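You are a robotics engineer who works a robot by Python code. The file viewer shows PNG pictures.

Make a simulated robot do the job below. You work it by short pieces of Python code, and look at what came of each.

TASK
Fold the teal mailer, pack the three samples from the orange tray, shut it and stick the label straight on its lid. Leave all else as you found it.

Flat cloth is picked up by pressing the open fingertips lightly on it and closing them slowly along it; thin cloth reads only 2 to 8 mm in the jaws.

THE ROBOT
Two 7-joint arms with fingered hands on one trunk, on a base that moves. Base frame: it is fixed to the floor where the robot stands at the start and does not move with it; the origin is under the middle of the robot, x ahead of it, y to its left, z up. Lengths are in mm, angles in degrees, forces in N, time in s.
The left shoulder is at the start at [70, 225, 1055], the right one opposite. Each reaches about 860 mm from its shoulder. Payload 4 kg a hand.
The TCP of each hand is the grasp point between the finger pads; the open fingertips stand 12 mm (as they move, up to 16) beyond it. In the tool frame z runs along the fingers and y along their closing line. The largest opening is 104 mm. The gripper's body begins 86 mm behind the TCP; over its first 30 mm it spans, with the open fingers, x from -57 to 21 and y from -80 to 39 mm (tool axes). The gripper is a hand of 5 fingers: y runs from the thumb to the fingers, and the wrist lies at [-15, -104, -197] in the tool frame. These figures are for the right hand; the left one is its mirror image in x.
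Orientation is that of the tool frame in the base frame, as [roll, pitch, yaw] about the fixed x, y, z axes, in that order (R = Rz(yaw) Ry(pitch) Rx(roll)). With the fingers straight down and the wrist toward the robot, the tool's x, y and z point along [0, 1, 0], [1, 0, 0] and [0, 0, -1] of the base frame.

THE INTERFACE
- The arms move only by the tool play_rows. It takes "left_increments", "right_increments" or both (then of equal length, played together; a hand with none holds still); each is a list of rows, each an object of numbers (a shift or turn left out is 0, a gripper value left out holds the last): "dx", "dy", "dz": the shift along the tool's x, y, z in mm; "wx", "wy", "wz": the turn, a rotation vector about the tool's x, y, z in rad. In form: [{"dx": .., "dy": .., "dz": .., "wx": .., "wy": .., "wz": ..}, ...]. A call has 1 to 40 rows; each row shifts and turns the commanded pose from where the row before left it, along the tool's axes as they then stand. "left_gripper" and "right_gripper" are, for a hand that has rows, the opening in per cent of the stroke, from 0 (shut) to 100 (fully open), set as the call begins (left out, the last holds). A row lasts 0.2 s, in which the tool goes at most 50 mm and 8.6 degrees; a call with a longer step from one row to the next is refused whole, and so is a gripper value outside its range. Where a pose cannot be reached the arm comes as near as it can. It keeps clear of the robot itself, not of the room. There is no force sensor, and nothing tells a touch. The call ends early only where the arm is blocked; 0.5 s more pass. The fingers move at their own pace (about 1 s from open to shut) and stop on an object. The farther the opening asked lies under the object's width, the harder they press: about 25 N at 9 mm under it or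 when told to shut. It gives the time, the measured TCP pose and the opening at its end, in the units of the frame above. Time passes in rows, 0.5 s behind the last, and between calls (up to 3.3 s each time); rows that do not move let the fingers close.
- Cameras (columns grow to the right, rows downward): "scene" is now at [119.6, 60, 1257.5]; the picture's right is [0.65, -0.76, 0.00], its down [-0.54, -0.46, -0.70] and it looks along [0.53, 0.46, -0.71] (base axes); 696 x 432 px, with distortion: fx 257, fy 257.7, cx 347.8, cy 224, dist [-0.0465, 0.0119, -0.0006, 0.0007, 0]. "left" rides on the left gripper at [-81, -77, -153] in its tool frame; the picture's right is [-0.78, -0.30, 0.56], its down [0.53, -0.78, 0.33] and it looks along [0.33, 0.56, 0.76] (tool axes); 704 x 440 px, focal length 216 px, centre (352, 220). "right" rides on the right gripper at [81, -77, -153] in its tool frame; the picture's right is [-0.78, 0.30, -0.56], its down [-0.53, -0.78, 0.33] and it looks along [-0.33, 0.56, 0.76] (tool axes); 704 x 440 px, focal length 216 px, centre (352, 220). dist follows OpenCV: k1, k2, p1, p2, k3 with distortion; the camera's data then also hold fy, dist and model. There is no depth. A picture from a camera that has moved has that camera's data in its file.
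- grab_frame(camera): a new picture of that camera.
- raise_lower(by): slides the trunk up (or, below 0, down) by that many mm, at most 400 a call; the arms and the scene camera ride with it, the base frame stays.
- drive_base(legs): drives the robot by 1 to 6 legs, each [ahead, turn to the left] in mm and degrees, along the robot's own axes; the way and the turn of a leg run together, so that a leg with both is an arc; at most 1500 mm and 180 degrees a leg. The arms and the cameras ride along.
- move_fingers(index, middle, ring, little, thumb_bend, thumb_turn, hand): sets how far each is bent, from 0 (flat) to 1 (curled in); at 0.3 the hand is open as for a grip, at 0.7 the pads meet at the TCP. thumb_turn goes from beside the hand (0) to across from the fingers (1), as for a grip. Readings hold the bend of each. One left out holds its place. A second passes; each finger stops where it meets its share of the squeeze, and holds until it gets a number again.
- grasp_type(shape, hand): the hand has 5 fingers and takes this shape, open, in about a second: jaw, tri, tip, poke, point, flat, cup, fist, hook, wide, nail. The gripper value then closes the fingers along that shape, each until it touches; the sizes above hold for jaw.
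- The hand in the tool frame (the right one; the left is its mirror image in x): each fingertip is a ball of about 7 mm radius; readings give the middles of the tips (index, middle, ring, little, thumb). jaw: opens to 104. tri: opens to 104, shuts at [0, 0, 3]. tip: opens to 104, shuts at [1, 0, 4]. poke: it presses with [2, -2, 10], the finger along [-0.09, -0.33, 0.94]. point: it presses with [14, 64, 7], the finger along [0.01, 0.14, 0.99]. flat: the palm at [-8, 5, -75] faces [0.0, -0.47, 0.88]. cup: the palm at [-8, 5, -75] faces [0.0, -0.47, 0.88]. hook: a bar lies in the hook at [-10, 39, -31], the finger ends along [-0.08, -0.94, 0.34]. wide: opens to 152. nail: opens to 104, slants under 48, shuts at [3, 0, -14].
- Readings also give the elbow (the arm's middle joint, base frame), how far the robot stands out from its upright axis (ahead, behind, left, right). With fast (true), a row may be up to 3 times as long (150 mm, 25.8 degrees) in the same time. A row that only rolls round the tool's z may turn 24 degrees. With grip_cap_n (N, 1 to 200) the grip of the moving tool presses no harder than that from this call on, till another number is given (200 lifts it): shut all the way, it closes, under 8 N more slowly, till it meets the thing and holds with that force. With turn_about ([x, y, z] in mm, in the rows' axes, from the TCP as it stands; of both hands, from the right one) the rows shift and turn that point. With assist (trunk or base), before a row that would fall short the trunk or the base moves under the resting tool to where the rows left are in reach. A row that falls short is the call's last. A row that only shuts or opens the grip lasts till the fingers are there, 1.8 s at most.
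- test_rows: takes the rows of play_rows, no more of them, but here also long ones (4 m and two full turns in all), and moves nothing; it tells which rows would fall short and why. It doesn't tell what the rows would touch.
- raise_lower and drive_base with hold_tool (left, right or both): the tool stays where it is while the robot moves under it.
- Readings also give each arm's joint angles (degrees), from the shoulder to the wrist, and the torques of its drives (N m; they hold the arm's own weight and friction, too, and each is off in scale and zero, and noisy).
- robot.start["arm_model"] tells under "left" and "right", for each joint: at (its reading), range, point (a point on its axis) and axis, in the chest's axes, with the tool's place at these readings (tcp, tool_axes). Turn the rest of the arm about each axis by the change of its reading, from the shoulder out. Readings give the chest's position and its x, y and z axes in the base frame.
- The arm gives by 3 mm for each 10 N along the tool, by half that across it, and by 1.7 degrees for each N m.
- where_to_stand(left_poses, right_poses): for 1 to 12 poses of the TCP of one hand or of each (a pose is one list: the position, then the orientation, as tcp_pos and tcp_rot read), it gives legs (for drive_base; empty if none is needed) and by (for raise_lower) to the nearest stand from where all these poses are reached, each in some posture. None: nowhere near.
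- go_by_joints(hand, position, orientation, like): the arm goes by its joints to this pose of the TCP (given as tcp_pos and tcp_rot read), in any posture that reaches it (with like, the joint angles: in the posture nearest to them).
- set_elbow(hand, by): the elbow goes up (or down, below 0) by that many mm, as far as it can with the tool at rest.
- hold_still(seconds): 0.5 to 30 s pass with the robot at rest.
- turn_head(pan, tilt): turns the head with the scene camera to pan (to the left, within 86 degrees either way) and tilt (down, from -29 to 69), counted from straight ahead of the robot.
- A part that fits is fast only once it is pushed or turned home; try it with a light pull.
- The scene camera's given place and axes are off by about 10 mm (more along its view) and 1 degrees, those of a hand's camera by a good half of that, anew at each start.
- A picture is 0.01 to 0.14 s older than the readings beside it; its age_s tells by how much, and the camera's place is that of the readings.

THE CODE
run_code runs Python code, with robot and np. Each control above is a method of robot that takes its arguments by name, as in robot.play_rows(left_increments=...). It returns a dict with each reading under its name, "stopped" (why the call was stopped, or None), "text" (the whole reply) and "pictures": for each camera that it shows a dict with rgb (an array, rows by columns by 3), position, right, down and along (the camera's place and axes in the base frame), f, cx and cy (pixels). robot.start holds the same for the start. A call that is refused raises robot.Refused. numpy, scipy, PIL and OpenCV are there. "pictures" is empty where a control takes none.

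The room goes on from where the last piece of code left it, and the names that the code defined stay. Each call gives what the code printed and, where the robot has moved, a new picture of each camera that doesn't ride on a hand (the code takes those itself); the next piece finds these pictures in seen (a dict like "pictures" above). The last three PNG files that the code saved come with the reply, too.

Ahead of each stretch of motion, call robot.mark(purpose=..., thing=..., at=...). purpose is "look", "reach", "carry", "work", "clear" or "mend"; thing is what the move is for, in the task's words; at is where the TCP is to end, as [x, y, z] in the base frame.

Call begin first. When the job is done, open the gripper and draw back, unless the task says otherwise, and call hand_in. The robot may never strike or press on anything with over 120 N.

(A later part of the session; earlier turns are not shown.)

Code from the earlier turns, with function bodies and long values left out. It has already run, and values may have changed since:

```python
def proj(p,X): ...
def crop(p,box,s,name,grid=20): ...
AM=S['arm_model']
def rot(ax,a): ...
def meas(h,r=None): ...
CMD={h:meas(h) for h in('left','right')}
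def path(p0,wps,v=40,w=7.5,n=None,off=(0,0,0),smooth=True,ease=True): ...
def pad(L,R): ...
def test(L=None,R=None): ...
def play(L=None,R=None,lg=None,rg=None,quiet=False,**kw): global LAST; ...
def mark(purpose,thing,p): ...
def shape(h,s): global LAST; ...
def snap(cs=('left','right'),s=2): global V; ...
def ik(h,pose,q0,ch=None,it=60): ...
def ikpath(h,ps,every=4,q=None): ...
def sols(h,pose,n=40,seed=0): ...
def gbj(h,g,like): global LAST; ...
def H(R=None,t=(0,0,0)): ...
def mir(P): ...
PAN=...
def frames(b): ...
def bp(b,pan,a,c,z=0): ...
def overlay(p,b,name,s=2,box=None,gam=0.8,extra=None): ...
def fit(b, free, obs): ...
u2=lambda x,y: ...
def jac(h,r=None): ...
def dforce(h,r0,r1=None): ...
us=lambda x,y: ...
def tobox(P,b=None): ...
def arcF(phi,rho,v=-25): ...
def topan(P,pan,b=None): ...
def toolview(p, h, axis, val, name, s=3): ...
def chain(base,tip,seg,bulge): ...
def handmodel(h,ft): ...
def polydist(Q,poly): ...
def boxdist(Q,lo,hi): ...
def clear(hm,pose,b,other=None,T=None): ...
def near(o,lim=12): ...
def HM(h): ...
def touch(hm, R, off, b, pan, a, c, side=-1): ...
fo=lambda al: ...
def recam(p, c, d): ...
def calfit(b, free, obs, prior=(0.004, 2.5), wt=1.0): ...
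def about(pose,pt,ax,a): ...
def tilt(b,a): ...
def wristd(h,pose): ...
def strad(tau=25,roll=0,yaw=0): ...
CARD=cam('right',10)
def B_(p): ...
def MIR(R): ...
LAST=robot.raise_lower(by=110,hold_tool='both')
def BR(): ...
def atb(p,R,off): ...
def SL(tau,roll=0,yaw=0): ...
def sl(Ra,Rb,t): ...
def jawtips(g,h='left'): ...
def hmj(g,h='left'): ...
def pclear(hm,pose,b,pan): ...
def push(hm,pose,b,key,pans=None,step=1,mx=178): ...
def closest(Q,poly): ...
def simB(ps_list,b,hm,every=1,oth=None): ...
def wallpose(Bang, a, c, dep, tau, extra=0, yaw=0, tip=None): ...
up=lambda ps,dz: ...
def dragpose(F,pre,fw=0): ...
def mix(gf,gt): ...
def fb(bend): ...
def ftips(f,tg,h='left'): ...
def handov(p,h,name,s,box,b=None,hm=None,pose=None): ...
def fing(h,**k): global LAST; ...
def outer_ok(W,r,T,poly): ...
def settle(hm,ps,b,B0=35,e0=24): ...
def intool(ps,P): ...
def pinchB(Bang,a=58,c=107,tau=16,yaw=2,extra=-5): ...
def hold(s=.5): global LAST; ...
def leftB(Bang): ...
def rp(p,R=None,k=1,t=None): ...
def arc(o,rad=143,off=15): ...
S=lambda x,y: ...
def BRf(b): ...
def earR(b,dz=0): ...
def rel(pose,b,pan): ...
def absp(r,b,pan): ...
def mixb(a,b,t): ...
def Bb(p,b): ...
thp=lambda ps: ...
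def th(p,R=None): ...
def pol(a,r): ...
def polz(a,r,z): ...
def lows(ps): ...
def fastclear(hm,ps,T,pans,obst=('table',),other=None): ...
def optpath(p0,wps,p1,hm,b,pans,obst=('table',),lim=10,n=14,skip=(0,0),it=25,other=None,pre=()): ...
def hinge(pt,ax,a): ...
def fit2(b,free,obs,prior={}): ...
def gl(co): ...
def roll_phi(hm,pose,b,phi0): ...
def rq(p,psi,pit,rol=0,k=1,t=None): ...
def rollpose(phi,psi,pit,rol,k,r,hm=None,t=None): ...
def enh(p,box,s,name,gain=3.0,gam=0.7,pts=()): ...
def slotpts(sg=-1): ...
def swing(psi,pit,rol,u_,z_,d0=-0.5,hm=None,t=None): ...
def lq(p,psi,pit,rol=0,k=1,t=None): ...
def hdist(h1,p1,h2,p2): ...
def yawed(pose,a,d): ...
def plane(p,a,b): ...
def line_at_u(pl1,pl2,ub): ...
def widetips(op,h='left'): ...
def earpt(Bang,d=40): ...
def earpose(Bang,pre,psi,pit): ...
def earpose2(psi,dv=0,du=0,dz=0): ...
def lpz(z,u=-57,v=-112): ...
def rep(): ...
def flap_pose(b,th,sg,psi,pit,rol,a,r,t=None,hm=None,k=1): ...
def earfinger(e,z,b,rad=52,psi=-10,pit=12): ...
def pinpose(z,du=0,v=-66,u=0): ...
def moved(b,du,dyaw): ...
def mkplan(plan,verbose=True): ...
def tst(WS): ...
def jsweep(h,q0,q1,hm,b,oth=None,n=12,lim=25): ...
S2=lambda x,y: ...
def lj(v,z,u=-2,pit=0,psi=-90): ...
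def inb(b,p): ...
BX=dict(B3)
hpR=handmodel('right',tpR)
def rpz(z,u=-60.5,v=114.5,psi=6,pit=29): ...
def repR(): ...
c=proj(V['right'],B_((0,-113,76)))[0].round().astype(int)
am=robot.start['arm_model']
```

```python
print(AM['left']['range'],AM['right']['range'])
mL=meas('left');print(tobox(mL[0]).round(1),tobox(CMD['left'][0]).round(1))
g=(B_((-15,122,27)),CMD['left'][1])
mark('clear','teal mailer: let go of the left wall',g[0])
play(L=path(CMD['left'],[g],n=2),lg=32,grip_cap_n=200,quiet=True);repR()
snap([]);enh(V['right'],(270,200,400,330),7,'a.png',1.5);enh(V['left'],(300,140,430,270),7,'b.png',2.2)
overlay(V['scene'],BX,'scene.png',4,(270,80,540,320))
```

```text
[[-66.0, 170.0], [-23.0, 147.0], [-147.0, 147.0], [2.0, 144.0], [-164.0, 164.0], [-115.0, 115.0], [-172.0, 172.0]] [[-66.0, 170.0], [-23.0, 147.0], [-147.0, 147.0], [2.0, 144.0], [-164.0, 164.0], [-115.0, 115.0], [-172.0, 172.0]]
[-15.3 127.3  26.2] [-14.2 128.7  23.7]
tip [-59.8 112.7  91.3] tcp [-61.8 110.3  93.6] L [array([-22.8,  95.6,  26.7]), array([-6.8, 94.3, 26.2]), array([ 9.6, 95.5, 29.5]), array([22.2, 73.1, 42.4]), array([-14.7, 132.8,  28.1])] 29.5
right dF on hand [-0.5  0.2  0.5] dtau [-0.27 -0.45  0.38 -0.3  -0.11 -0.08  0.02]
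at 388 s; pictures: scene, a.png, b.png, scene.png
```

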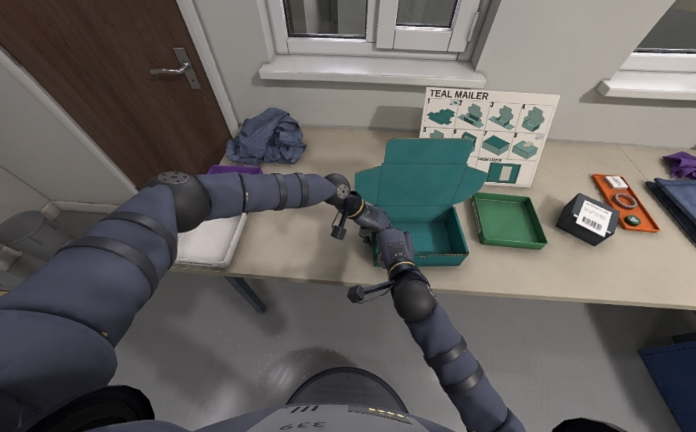

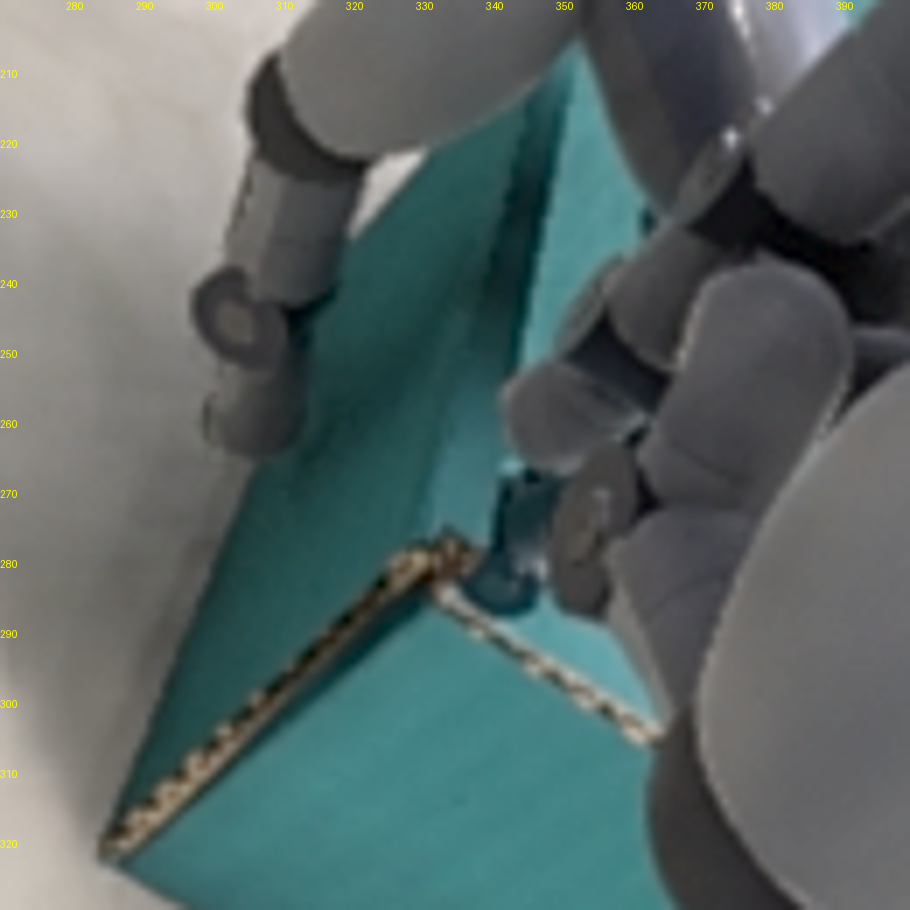

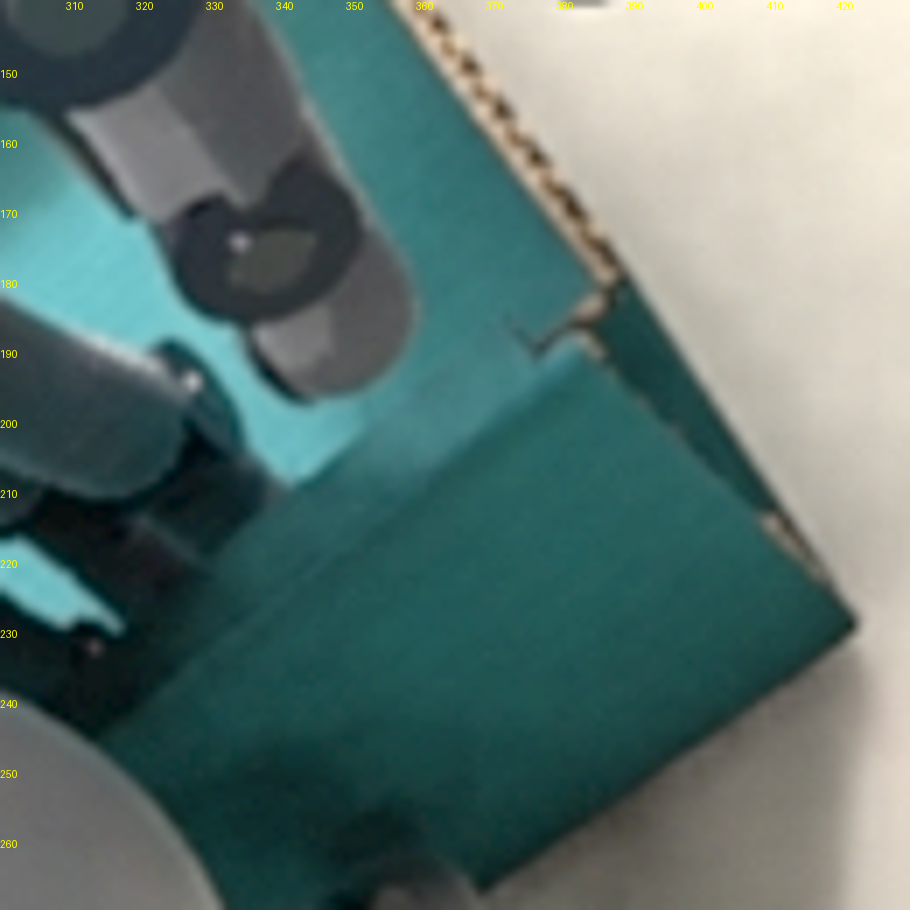

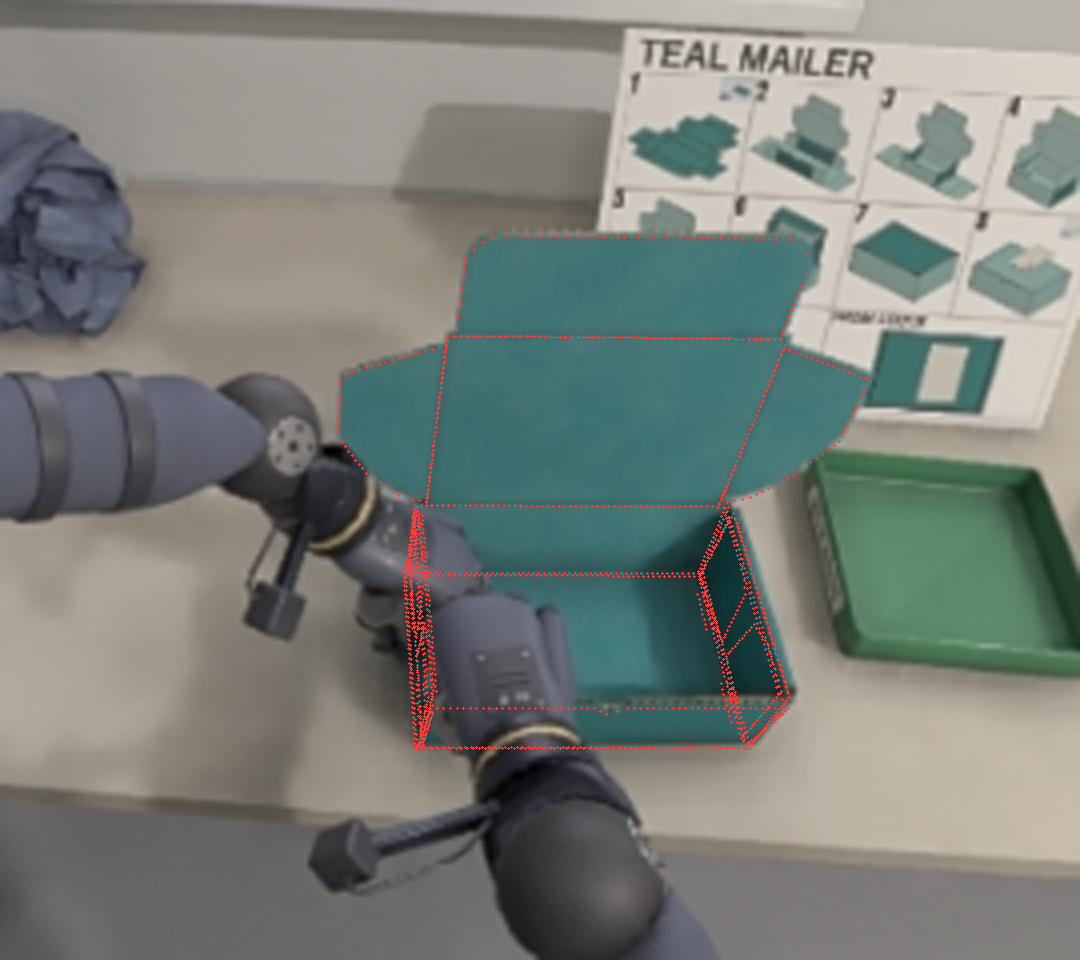

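```python
BX.update(oL=90,sL=88,iL=92,u=23.,v=-238.5,yaw=4.8)
def LF(b=None):
    T=frames(b or BX)['lid'];return T[:3,3]+T[:3,0]*153,T[:3,:3]
def LP(a,c,n,b=None):
    o_,R_=LF(b);return o_+R_@np.array([a,c,n],float)
def tolid(P,b=None):
    o_,R_=LF(b);return (np.array(P)-o_)@R_
def lori(s,rho,chi,b=None,tilt=0):
    # s=+1: hand comes from the left, -1 from the right
    y=np.array([0,0,-1.]);z=np.array([-np.cos(np.radians(rho)),-s*np.sin(np.radians(rho)),0]);M=np.c_[np.cross(y,z),y,z]
    M=rot('x',s*chi)@M@rot('x',tilt)
    return LF(b)[1]@M
print(LF(), lori(1,0,0).round(2), lori(1,90,20).round(2))
def flapang(hm,pose,pan,b,lo=0):
    C,r_,nm_=hm;Wp=pose[0]+C@pose[1].T
    for ph in np.arange(lo,181,1.):
        T=frames(dict(b,**{pan:ph}))[pan];Q=(Wp-T[:3,3])@T[:3,:3];d=polydist(Q,PAN[pan][3])-r_
        if d.min()>0: 
            i=d.argmin();return ph,str(nm_[i]),(Q[i]-[153,0,0]).round().tolist(),round(float(d[i]),1)
    return None
G=65;tG=jawtips(G,'left');hG=handmodel('left',tG)
def thp(s,c,n,rho,chi,a=92,t=tG,b=None):
    R_=lori(s,rho,chi,b);return (LP(a,s*c,n,b)-R_@t[4],R_)
planF=[(205,-24,65,0),(160,-24,65,0),(160,0,65,0),(152,24,65,0),(138,42,65,0),(118,51,65,0),(96,51,65,0),(72,42,65,0)]
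lo=0
for w_ in planF:
    g=thp(1,*w_);fa=flapang(hG,g,'dL',BX,lo);lo=fa[0]
    print(w_,fa,near(clear(hG,g,dict(BX,dL=lo)),15),round(wristd('left',g)))
sols('left',thp(1,*planF[1]));sols('left',thp(1,*planF[-1]))
tGr=jawtips(G,'right')
print('right');sols('right',thp(-1,*planF[1],t=tGr));sols('right',thp(-1,*planF[-1],t=tGr))
```

```text
(array([ 106.63971629, -231.47657679,   73.63955372]), array([[ 0.10762059, -0.08367784, -0.99066434],
       [ 0.00903715,  0.99649286, -0.08318841],
       [ 0.99415096,  0.        ,  0.10799936]])) [[-0.08  0.99 -0.11]
 [ 1.    0.08 -0.01]
 [ 0.   -0.11 -0.99]] [[-0.11  0.9   0.42]
 [-0.01  0.42 -0.91]
 [-0.99 -0.1  -0.04]]
(205, -24, 65, 0) (np.float64(0.0), 'thumbT', [92.0, 205.0, -24.0], 27.7) {} 563
(160, -24, 65, 0) (np.float64(0.0), 'thumb2', [102.0, 180.0, -19.0], 7.1) {'dL': (7.1, 'thumb2')} 568
(160, 0, 65, 0) (np.float64(14.0), 'thumb2', [102.0, 180.0, -12.0], 0.7) {'dL': (0.7, 'thumb2')} 545
(152, 24, 65, 0) (np.float64(14.0), 'thumb2', [104.0, 182.0, 12.0], 4.2) {'dL': (4.2, 'thumb2')} 524
(138, 42, 65, 0) (np.float64(14.0), 'thumb2', [111.0, 188.0, 29.0], 21.4) {} 510
(118, 51, 65, 0) (np.float64(14.0), 'thumb1', [127.0, 198.0, 26.0], 20.1) {} 506
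(96, 51, 65, 0) (np.float64(14.0), 'palm', [124.0, 193.0, -14.0], 7.1) {'dL': (7.1, 'palm')} 512
(72, 42, 65, 0) (np.float64(26.0), 'palm', [117.0, 188.0, -13.0], 0.6) {'dL': (0.6, 'palm')} 527
[  80.   23. -118.   63. -123.  -12.  -65.] [-158.  264.  406.]
[  76.   24. -110.   63.   33.    9.  133.] [-166.  271.  388.]
[  73.   25. -104.   63.    9.    7.  152.] [-171.  275.  375.]
[ 65.  26. -88.  63. 130. -10.  20.] [-186.  278.  341.]
[  59.   25.  -77.   63.  -70.   15. -148.] [-197.  275.  319.]
[  49.   21.  -55.   63.  -92.   26. -144.] [-218.  254.  274.]
[ 49.  21. -55.  63.  88. -26.  36.] [-218.  254.  274.]
[  37.    5.  -18.   63. -118.   46. -153.] [-247.  174.  220.]
[ 37. -16.  19.  63.  36. -63.  10.] [-250.   68.  228.]
[ 91. -23. 146.  63. 141.  61. 128.] [-150.   35.  458.]
[  84.   16. -124.   77.  -42.  -17. -139.] [-143.  229.  429.]
[  80.   19. -116.   77.  148.   13.   24.] [-151.  242.  406.]
[  75.   20. -108.   77.  163.   11.    2.] [-159.  250.  384.]
[ 67.  22. -95.  77.  14. -11. 141.] [-174.  258.  348.]
[ 62.  22. -87.  77.  30. -13. 118.] [-185.  258.  326.]
[  60.   22.  -84.   77. -145.   14.  -70.] [-190.  257.  315.]
[ 53.  20. -72.  77.  45. -19.  91.] [-208.  249.  284.]
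[  47.   18.  -62.   77. -131.   24. -101.] [-223.  238.  260.]
[ 42.  15. -54.  77.  49. -28.  71.] [-236.  223.  240.]
[  30.    1.  -27.   77. -135.   42. -132.] [-279.  149.  195.]
[ 26. -11. -10.  77.  37. -52.  33.] [-300.   81.  189.]
right
[  85.   44. -131.   59. -150.  -43.  -44.] [-202. -518.  438.]
[  84.   45. -128.   60.   26.   42.  138.] [-206. -521.  433.]
[ 50.  47. -59.  59. 137. -46.  -6.] [-257. -528.  325.]
[ 40.  40. -35.  59. 115. -54.   1.] [-266. -503.  284.]
[ 35.  18.  11.  59.  72. -79.   3.] [-253. -404.  226.]
[ 42.   3.  40.  59.  43. -93.  -6.] [-219. -330.  237.]
[ 76.  -6. 111.  59. -30. -98. -44.] [-133. -281.  385.]
[ 79.  -5. 117.  60. 144.  96. 134.] [-129. -287.  398.]
at 388 s; pictures: none, as the robot has not moved
```

```python
def simflap(hm,ps,pan,b,every=1):
    lo=0
    for i,g in enumerate(ps):
        fa=flapang(hm,g,pan,b,lo)
        if fa is None: print(i,'none');break
        lo=fa[0]
        if i%every==0: print(i,fa,{k:v for k,v in near(clear(hm,g,dict(b,**{pan:lo})),14).items() if k!=pan})
liftL=(B_((-22,122,105)),CMD['left'][1])
for rho,chi,tl_ in [(45,0,0),(50,-12,0),(65,-15,0),(45,-15,0)]:
    WS=[thp(1,c_,n_,rho,chi) for c_,n_,_,_ in planF]
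    mid=(B_((10,200,140)),sl(liftL[1],WS[0][1],.55))
    ps=path(CMD['left'],[liftL,mid]+WS,v=35)
    print(rho,chi,len(ps));ikpath('left',ps,every=3)
```

```text
45 0 23
0 [  70.   15. -100.   70.  105.  -41.  -49.] 0.0 elbow [-159.  220.  356.]
3 [ 70.  22. -90.  81.  97. -46. -32.] 0.0 elbow [-167.  257.  365.]
6 [ 65.  31. -83.  87.  92. -42. -14.] 0.0 elbow [-197.  304.  347.]
9 [ 59.  38. -77.  91.  86. -37.   7.] 0.0 elbow [-227.  339.  336.]
12 [ 58.  36. -72.  85.  80. -36.  27.] 0.0 elbow [-226.  332.  329.]
15 [ 60.  28. -68.  69.  76. -36.  44.] 0.0 elbow [-201.  292.  326.]
18 [ 59.  25. -68.  75.  59. -38.  67.] 0.0 elbow [-197.  275.  318.]
21 [ 56.  18. -68.  81.  42. -44.  82.] 0.0 elbow [-194.  238.  297.]
22 [ 56.  16. -67.  78.  42. -44.  82.] 0.0 elbow [-190.  224.  298.]
50 -12 22
0 [  70.   15. -100.   70.  105.  -41.  -49.] 0.0 elbow [-159.  220.  356.]
3 [ 70.  22. -89.  80.  98. -47. -34.] 0.0 elbow [-168.  256.  363.]
6 [ 63.  30. -80.  84.  98. -46. -21.] 0.0 elbow [-199.  302.  341.]
9 [ 57.  36. -72.  85.  98. -43.  -6.] 0.0 elbow [-228.  330.  325.]
12 [ 56.  30. -64.  70.  99. -43.   5.] 0.0 elbow [-213.  300.  315.]
15 [ 58.  22. -59.  55.  96. -42.  19.] 0.0 elbow [-192.  259.  314.]
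18 [ 56.  24. -65.  73.  80. -36.  43.] 0.0 elbow [-204.  272.  305.]
21 [ 57.  15. -67.  69.  70. -35.  52.] 0.0 elbow [-186.  221.  302.]
65 -15 23
0 [  70.   15. -100.   70.  105.  -41.  -49.] 0.0 elbow [-159.  220.  356.]
3 [ 69.  21. -88.  79. 100. -48. -37.] 0.0 elbow [-168.  253.  359.]
6 [ 61.  29. -76.  79. 104. -50. -30.] 0.0 elbow [-200.  293.  328.]
9 [ 52.  33. -64.  78. 108. -50. -21.] 0.0 elbow [-232.  315.  302.]
12 [ 49.  28. -54.  66. 110. -51. -11.] 0.0 elbow [-229.  290.  283.]
15 [ 53.  16. -43.  43. 108. -53.  -5.] 0.0 elbow [-197.  229.  289.]
18 [ 48.  15. -43.  54.  99. -45.  11.] 0.0 elbow [-214.  223.  265.]
21 [ 45.  13. -49.  65.  87. -37.  27.] 0.0 elbow [-223.  209.  249.]
22 [ 46.  10. -49.  62.  87. -37.  26.] 0.0 elbow [-217.  195.  252.]
45 -15 22
0 [  70.   15. -100.   70.  105.  -41.  -49.] 0.0 elbow [-159.  220.  356.]
3 [ 70.  21. -90.  80.  98. -47. -34.] 0.0 elbow [-167.  254.  364.]
6 [ 64.  30. -81.  84.  97. -46. -20.] 0.0 elbow [-197.  301.  345.]
9 [ 59.  36. -73.  85.  96. -44.  -5.] 0.0 elbow [-222.  328.  331.]
12 [ 59.  29. -66.  69.  97. -45.   5.] 0.0 elbow [-204.  294.  324.]
15 [ 61.  20. -61.  53.  94. -45.  17.] 0.0 elbow [-182.  248.  325.]
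18 [ 58.  23. -67.  72.  79. -40.  40.] 0.0 elbow [-194.  265.  315.]
21 [ 60.  14. -68.  67.  72. -39.  48.] 0.0 elbow [-178.  212.  313.]
at 388 s; pictures: none, as the robot has not moved
```

```python
RH,CH=62,-8
planF=[(205,-25),(160,-25),(159,0),(151,24),(137,41),(117,50),(95,50),(73,41)]
WSL=[thp(1,c_,n_,RH,CH) for c_,n_ in planF]
Rr=lori(-1,0,0)
holdR=(LP(153,10,-1.5),Rr);aboveR=(LP(242,10,4),Rr)
m1R=(B_((-70,60,175)),sl(CMD['right'][1],Rr,.3))
m2R=(B_((20,20,300)),sl(CMD['right'][1],Rr,.8))
hR45=handmodel('right',jawtips(45,'right'));hR0=handmodel('right',jawtips(3,'right'));hR100=handmodel('right',jawtips(100,'right'))
P1R=path(CMD['right'],[up(CMD['right'],14),m1R],v=40)
P2R=path(m1R,[m2R,aboveR],v=45)
hL=(HM('left'),meas('left'))
for p in P1R: print('R1',near(clear(hpR,p,BX,hL),25))
print('open',near(clear(hR100,m1R,BX,hL),40))
mid=(B_((5,215,150)),sl(liftL[1],WSL[0][1],.55))
PL=path(CMD['left'],[liftL,mid,WSL[0]],v=40)
print(len(P2R),len(PL))
a_,b_,n_=pad(PL,P2R)
for pl1,pr1 in zip(a_,b_): print('L',near(clear(HM('left') if pl1[0][2]<110 else hG,pl1,BX),20),'R',near(clear(hR100,pr1,BX,(hG,pl1)),30))
for p in path(aboveR,[holdR],v=25): print('down',near(clear(hR45,p,BX),20))
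print('shut',near(clear(hR0,holdR,BX,(hG,WSL[-1])),60))
simflap(hG,path(WSL[0],WSL[1:],v=7),'dL',BX,2)
ikpath('right',P1R+P2R+path(aboveR,[holdR],v=25),every=3)
test(L=PL+path(WSL[0],WSL[1:],v=25),R=P1R+P2R+path(aboveR,[holdR],v=25))
```

```text
R1 {'hand': (21.9, 'index3/palm')}
R1 {}
R1 {}
R1 {}
open {}
7 18
L {'eFL': (6.3, 'thumbT'), 'eBL': (13.9, 'ringT'), 'oL': (3.3, 'thumbT'), 'sL': (15.5, 'thumb3'), 'iL': (9.4, 'indexT')} R {}
L {'eFL': (14.2, 'thumbT'), 'oL': (7.5, 'thumbT'), 'sL': (7.5, 'thumbT'), 'iL': (10.9, 'indexT')} R {}
L {} R {}
L {} R {}
L {} R {'tuck': (2.0, 'middleT')}
L {} R {}
L {} R {}
L {} R {}
L {} R {}
L {} R {}
L {} R {}
L {} R {}
L {'dL': (13.9, 'middle2')} R {}
L {'dL': (2.9, 'indexT')} R {}
L {} R {}
L {} R {}
L {} R {}
L {} R {}
down {'tuck': (17.9, 'indexT')}
down {'tuck': (18.6, 'indexT')}
down {}
down {'tuck': (18.4, 'palm')}
down {'tuck': (10.9, 'palm')}
shut {'lid': (0.1, 'indexT'), 'tuck': (0.1, 'indexT'), 'hand': (59.6, 'indexT/indexT')}
0 (np.float64(0.0), 'thumbT', [92.0, 201.0, -25.0], 25.4) {}
2 (np.float64(0.0), 'thumbT', [92.0, 187.0, -26.0], 17.7) {}
4 (np.float64(0.0), 'thumb3', [95.0, 178.0, -25.0], 14.4) {}
6 (np.float64(0.0), 'thumb2', [103.0, 180.0, -22.0], 10.5) {}
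8 (np.float64(3.0), 'thumb2', [103.0, 179.0, -12.0], 0.5) {}
10 (np.float64(16.0), 'thumbT', [92.0, 158.0, -11.0], 0.6) {}
12 (np.float64(32.0), 'thumbT', [92.0, 157.0, -11.0], 0.4) {}
14 (np.float64(48.0), 'thumbT', [92.0, 158.0, -11.0], 0.4) {}
16 (np.float64(63.0), 'thumbT', [92.0, 159.0, -11.0], 0.1) {}
18 (np.float64(79.0), 'thumbT', [92.0, 160.0, -11.0], 0.7) {}
20 (np.float64(94.0), 'thumbT', [92.0, 160.0, -11.0], 0.7) {}
22 (np.float64(109.0), 'thumbT', [92.0, 160.0, -11.0], 0.6) {}
24 (np.float64(123.0), 'thumbT', [92.0, 163.0, -11.0], 0.4) {}
26 (np.float64(137.0), 'thumbT', [92.0, 164.0, -11.0], 0.2) {}
0 [ -6.  12. -33. 122. -24. -53.  33.] 0.0 elbow [-465. -364.  146.]
3 [  4.  17. -27. 133.  -5. -78.  26.] 0.0 elbow [-407. -390.  155.]
6 [  32.   16.  -22.  126.   14. -105.   26.] 0.0 elbow [-266. -384.  209.]
9 [  60.   18.  -31.   89.   32. -103.   28.] 0.0 elbow [-167. -392.  327.]
12 [ 63.  23. -42.  85.  39. -94.  32.] 0.0 elbow [-168. -416.  343.]
15 [ 61.  27. -50.  85.  41. -86.  37.] 0.0 elbow [-180. -435.  335.]
27 rows: every row is in reach
left fingertips at the last pose, as now bent (base frame): [[757.0, 252.0, 956.0], [755.0, 260.0, 941.0], [749.0, 268.0, 928.0], [764.0, 291.0, 918.0], [720.0, 247.0, 955.0]]
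right fingertips at the last pose, as now bent (base frame): [[761.0, 203.0, 1009.0], [765.0, 193.0, 1060.0], [769.0, 177.0, 1068.0], [773.0, 166.0, 1075.0], [759.0, 206.0, 1054.0]]
at 388 s; pictures: scene
```

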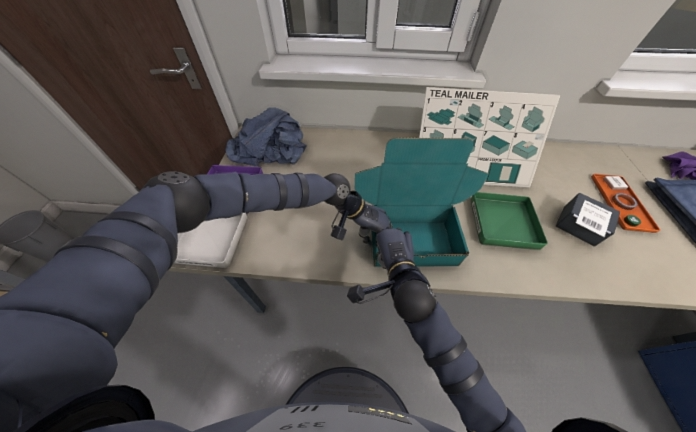

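```python
liftL=(B_((-18,128,108)),CMD['left'][1])
m1R=(B_((-75,25,185)),sl(CMD['right'][1],Rr,.1))
m2R=(B_((15,12,325)),sl(CMD['right'][1],Rr,.6))
aboveR=(LP(244,10,2),Rr)
P1R=path(CMD['right'],[(CMD['right'][0]+[-6,-4,18],CMD['right'][1]),m1R],v=40)
P1L=[CMD['left']]+path(CMD['left'],[liftL],n=len(P1R)-1)
for a_,b_ in zip(P1L,P1R): print('1',near(clear(hG,a_,BX,(hpR,b_)),22))
print(near(clear(hR100,m1R,BX,(hG,liftL)),40))
mid=(B_((0,222,150)),sl(liftL[1],WSL[0][1],.55))
outL=thp(1,228,-8,RH,CH)
P2L=path(liftL,[mid,outL,WSL[0]],v=42)
P2R=path(m1R,[m2R,aboveR],n=len(P2L))
for a_,b_ in zip(P2L,P2R): print('L',near(clear(hG,a_,BX),25),'R',near(clear(hR45,b_,BX,(hG,a_)),30))
ikpath('right',P1R+P2R,every=3)
test(L=P1L+P2L,R=P1R+P2R)
```

```text
1 {'base': (16.0, 'middleT'), 'sL': (21.1, 'index1'), 'iL': (21.1, 'index1'), 'table': (18.5, 'middleT')}
1 {}
1 {'sL': (21.4, 'indexT'), 'iL': (20.1, 'indexT')}
1 {}
1 {}
{}
L {} R {}
L {} R {}
L {} R {}
L {} R {}
L {} R {}
L {} R {}
L {} R {}
L {} R {}
L {} R {}
L {} R {}
L {'dL': (23.3, 'indexT')} R {}
L {'dL': (23.9, 'indexT')} R {}
L {} R {'tuck': (21.5, 'middleT')}
L {} R {'tuck': (15.8, 'middleT')}
L {} R {'tuck': (21.3, 'middleT')}
L {} R {'tuck': (25.8, 'middleT')}
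0 [ -7.  13. -32. 123. -25. -51.  33.] 0.0 elbow [-474. -368.  148.]
3 [ -2.  24. -24. 136.  -6. -66.  30.] 0.0 elbow [-439. -430.  166.]
6 [  5.  26. -22. 138.   2. -76.  29.] 0.0 elbow [-402. -441.  175.]
9 [ 21.  26. -22. 137.  12. -92.  30.] 0.0 elbow [-324. -438.  197.]
12 [  39.   29.  -27.  129.   24. -101.   36.] 0.0 elbow [-250. -449.  253.]
15 [ 56.  32. -37. 113.  37. -99.  41.] 0.0 elbow [-202. -463.  323.]
18 [ 69.  31. -50.  93.  47. -93.  40.] 0.0 elbow [-170. -452.  380.]
20 [ 75.  29. -57.  83.  52. -90.  39.] 0.0 elbow [-158. -441.  406.]
21 rows: every row is in reach
left fingertips at the last pose, as now bent (base frame): [[771.0, 399.0, 948.0], [769.0, 407.0, 933.0], [762.0, 415.0, 921.0], [777.0, 438.0, 911.0], [734.0, 394.0, 948.0]]
right fingertips at the last pose, as now bent (base frame): [[767.0, 205.0, 1100.0], [771.0, 195.0, 1150.0], [775.0, 180.0, 1159.0], [779.0, 168.0, 1166.0], [765.0, 209.0, 1144.0]]
at 388 s; pictures: scene
```

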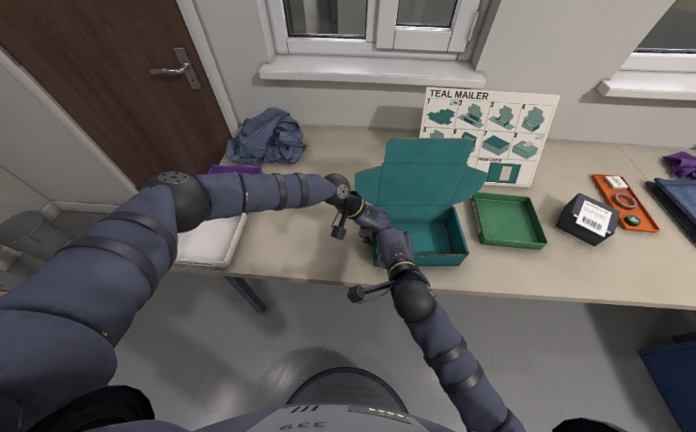

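```python
mark('clear','teal mailer: left wall',liftL[0])
play(L=P1L,R=P1R,lg=65,quiet=True)
shape('right','jaw')
snap([]);VA=dict(V)
overlay(V['right'],BX,'r.png',2)
overlay(V['scene'],BX,'scene.png',4,(270,80,540,320))
c=proj(V['right'],B_((0,113,35)))[0].round().astype(int);print(c)
enh(V['right'],(c[0]-70,c[1]-70,c[0]+70,c[1]+70),6,'a.png',2)
```

```text
right jaw [[6.4, 57.7, 2.6], [-10.7, 55.7, 4.3], [-26.6, 50.7, 2.0], [-43.7, 46.7, -13.5], [1.1, -55.5, 3.7]] [0.32, 0.33, 0.36, 0.4, 0.15, 0.99] 96.8
[237 251]
at 391 s; pictures: scene, r.png, scene.png, a.png
```

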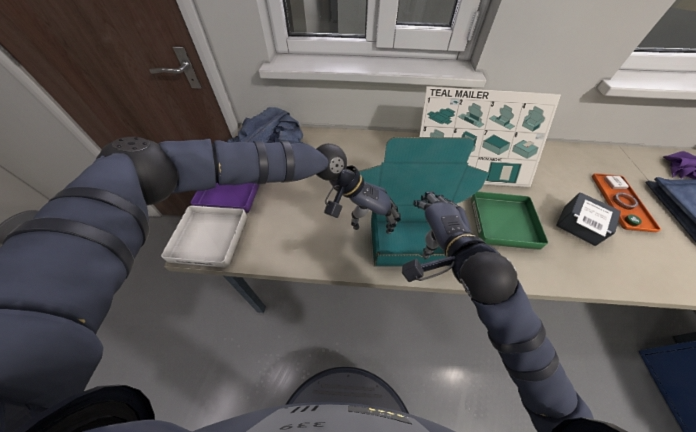

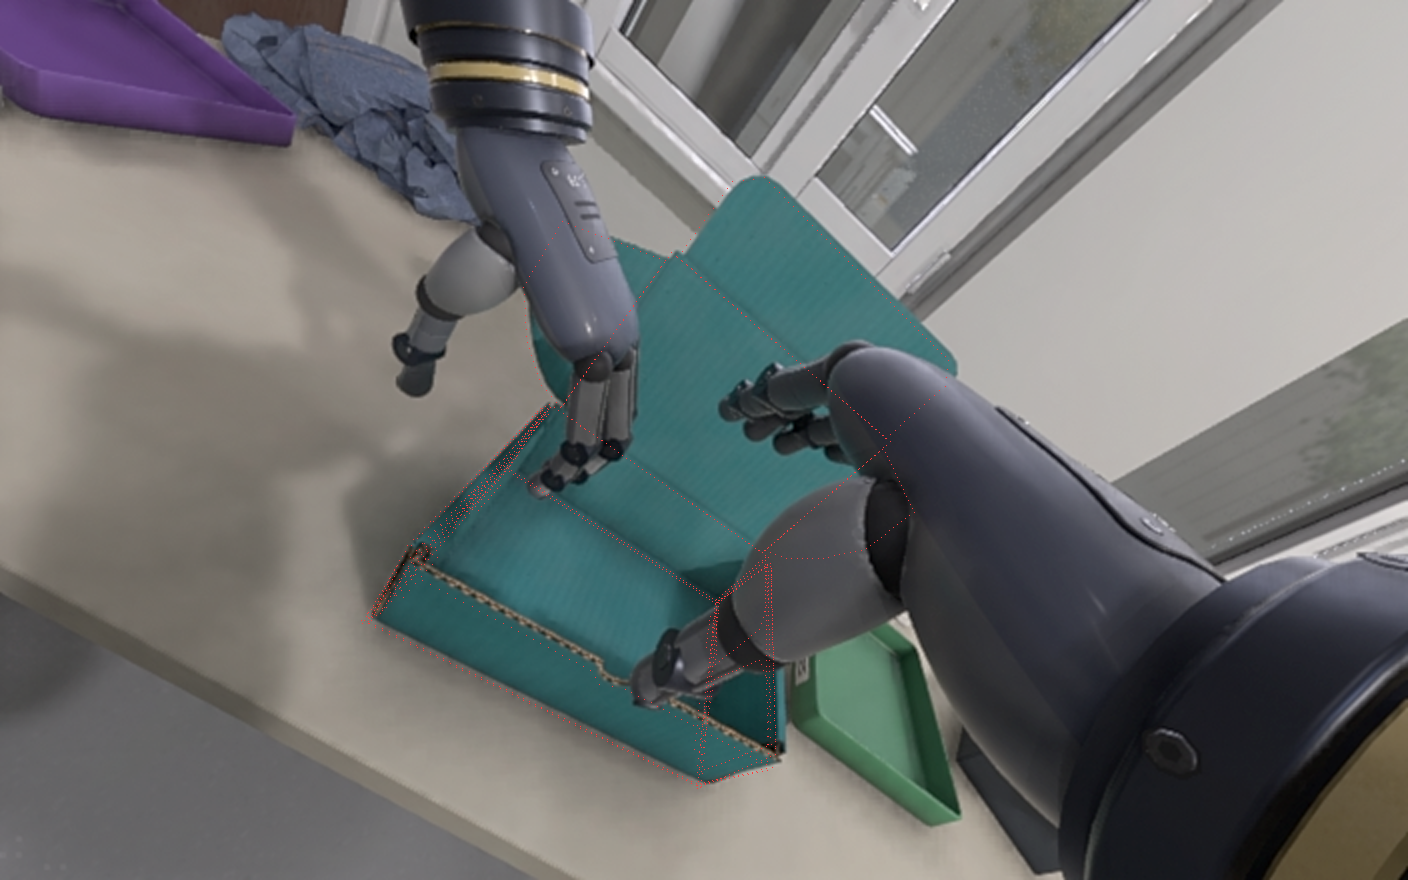

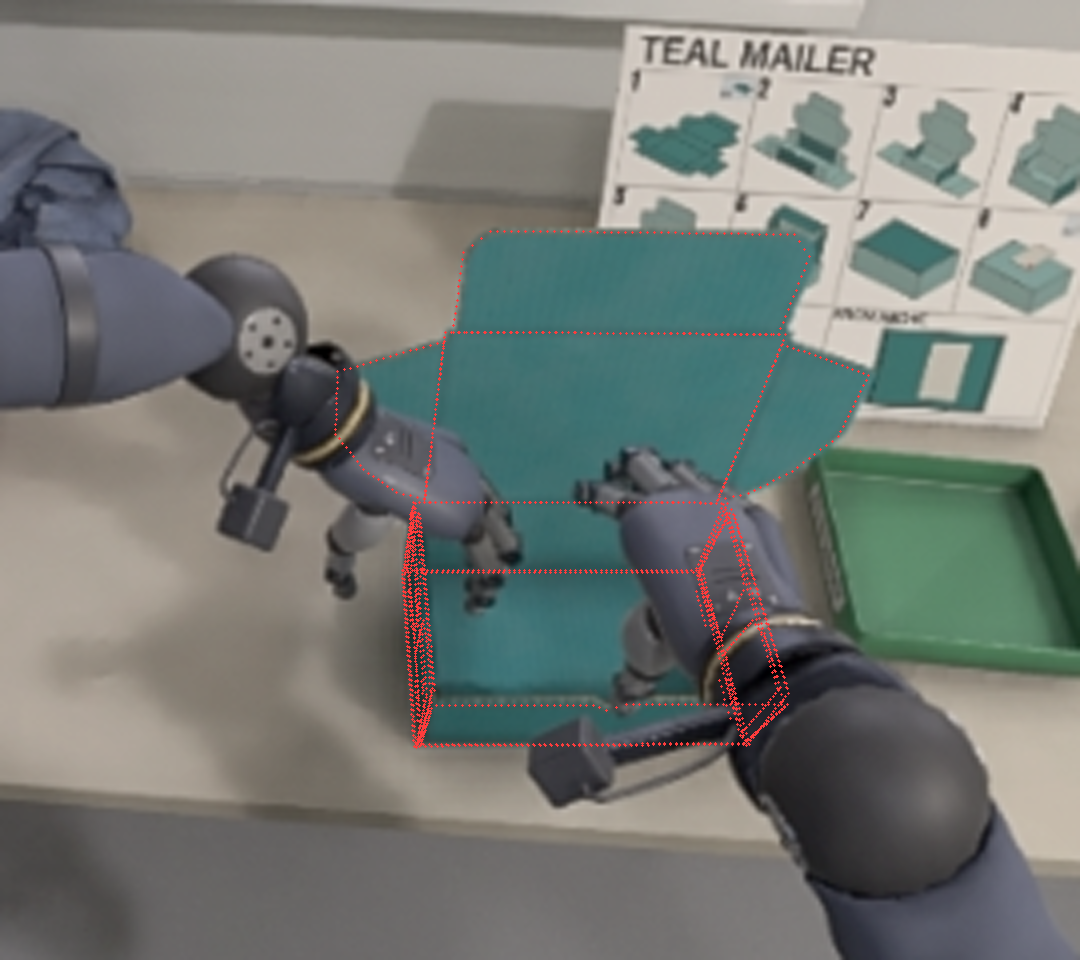

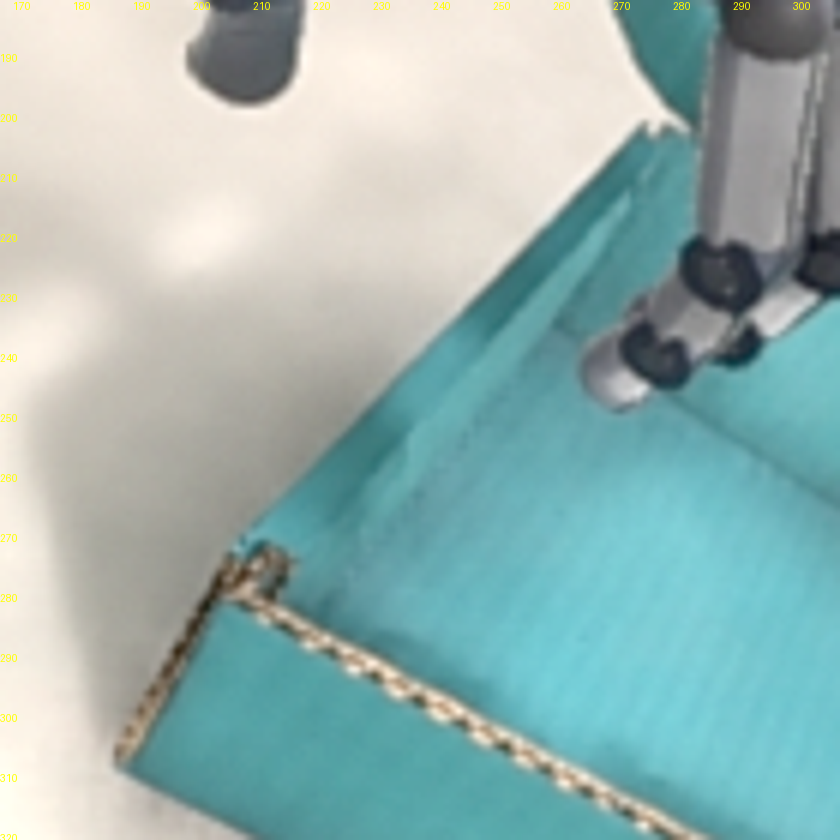

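```python
pr=V['right'];sc=V['scene']
S3=lambda x,y:(270+(x+3+.5)/4-.5,80+(y+.5)/4-.5)
obs=[(pr,'base',-78,120,-2,(187,308)),(pr,'base',-78,-118,-2,(354.5,391)),(pr,'F',-152,117,0,(205,279.5)),(pr,'F',-152,-117,0,(389.5,380)),(pr,'lid',302,109,0,(338,126.5)),(pr,'B',153,117,0,(276,203)),
(sc,'lid',302,109,0,S3(446,331)),(sc,'dR',271,-176,0,S3(872,376)),(sc,'dL',271,176,0,S3(338,371))]
b1=fit2(BX,['u','v','yaw','F','B'],obs)
BX.update(u=b1['u'],v=b1['v'],yaw=b1['yaw'],B=b1['B'],F=b1['F'])
WSL=[thp(1,c_,n_,RH,CH) for c_,n_ in planF];Rr=lori(-1,0,0)
holdR=(LP(153,10,-1.5),Rr);aboveR=(LP(244,10,2),Rr)
outL=thp(1,228,-8,RH,CH)
P2L=path(liftL,[mid,outL,WSL[0]],v=42)
P2R=path(m1R,[m2R,aboveR],n=len(P2L))
mark('reach','teal mailer: tuck flap and left dust flap',aboveR[0])
play(L=P2L,R=P2R,rg=45)
snap([])
overlay(V['right'],BX,'r.png',2);overlay(V['left'],BX,'l.png',2)
overlay(V['scene'],BX,'scene.png',4,(270,60,540,300))
```

```text
{'u': 29.5, 'v': -242.2, 'yaw': 4.9, 'F': 82.6, 'B': 85.4} res [0.9 3.9 1.8 1.5 0.9 1.7 0.8 0.4 0.6]
t 394.8 rows 16 chest z 1256.4
left tcp [165.9 -29.8 164. ] err [-0.2 -1.8  1.7] rot err [-0.3  0.3 -0.4] open 66.8 jaw elbow [-193.  285.  334.]
   tips [[206.4, -38.7, 164.4], [206.4, -30.0, 148.4], [206.5, -19.7, 136.6], [208.4, -1.8, 128.2], [123.6, -29.1, 166.1]]
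   q [62.9, 26.9, -79.7, 56.2, 137.3, -26.0, 1.3] tau [20.91, 1.34, 4.98, 1.41, 0.27, 0.55, -0.12]
right tcp [ 124.9 -224.2  319.9] err [ 0.  -0.2  2.5] rot err [0.1 0.1 0. ] open 46.9 jaw elbow [-163. -359.  315.]
   tips [[154.4, -215.6, 313.6], [155.3, -231.7, 313.6], [157.7, -248.0, 316.9], [162.1, -262.5, 330.0], [94.2, -227.6, 319.5]]
   q [58.4, 12.3, -23.0, 86.5, 23.1, -104.7, 19.8] tau [16.36, 0.63, 3.41, 4.26, -0.44, 0.67, 0.17]
at 395 s; pictures: scene, r.png, l.png, scene.png
```

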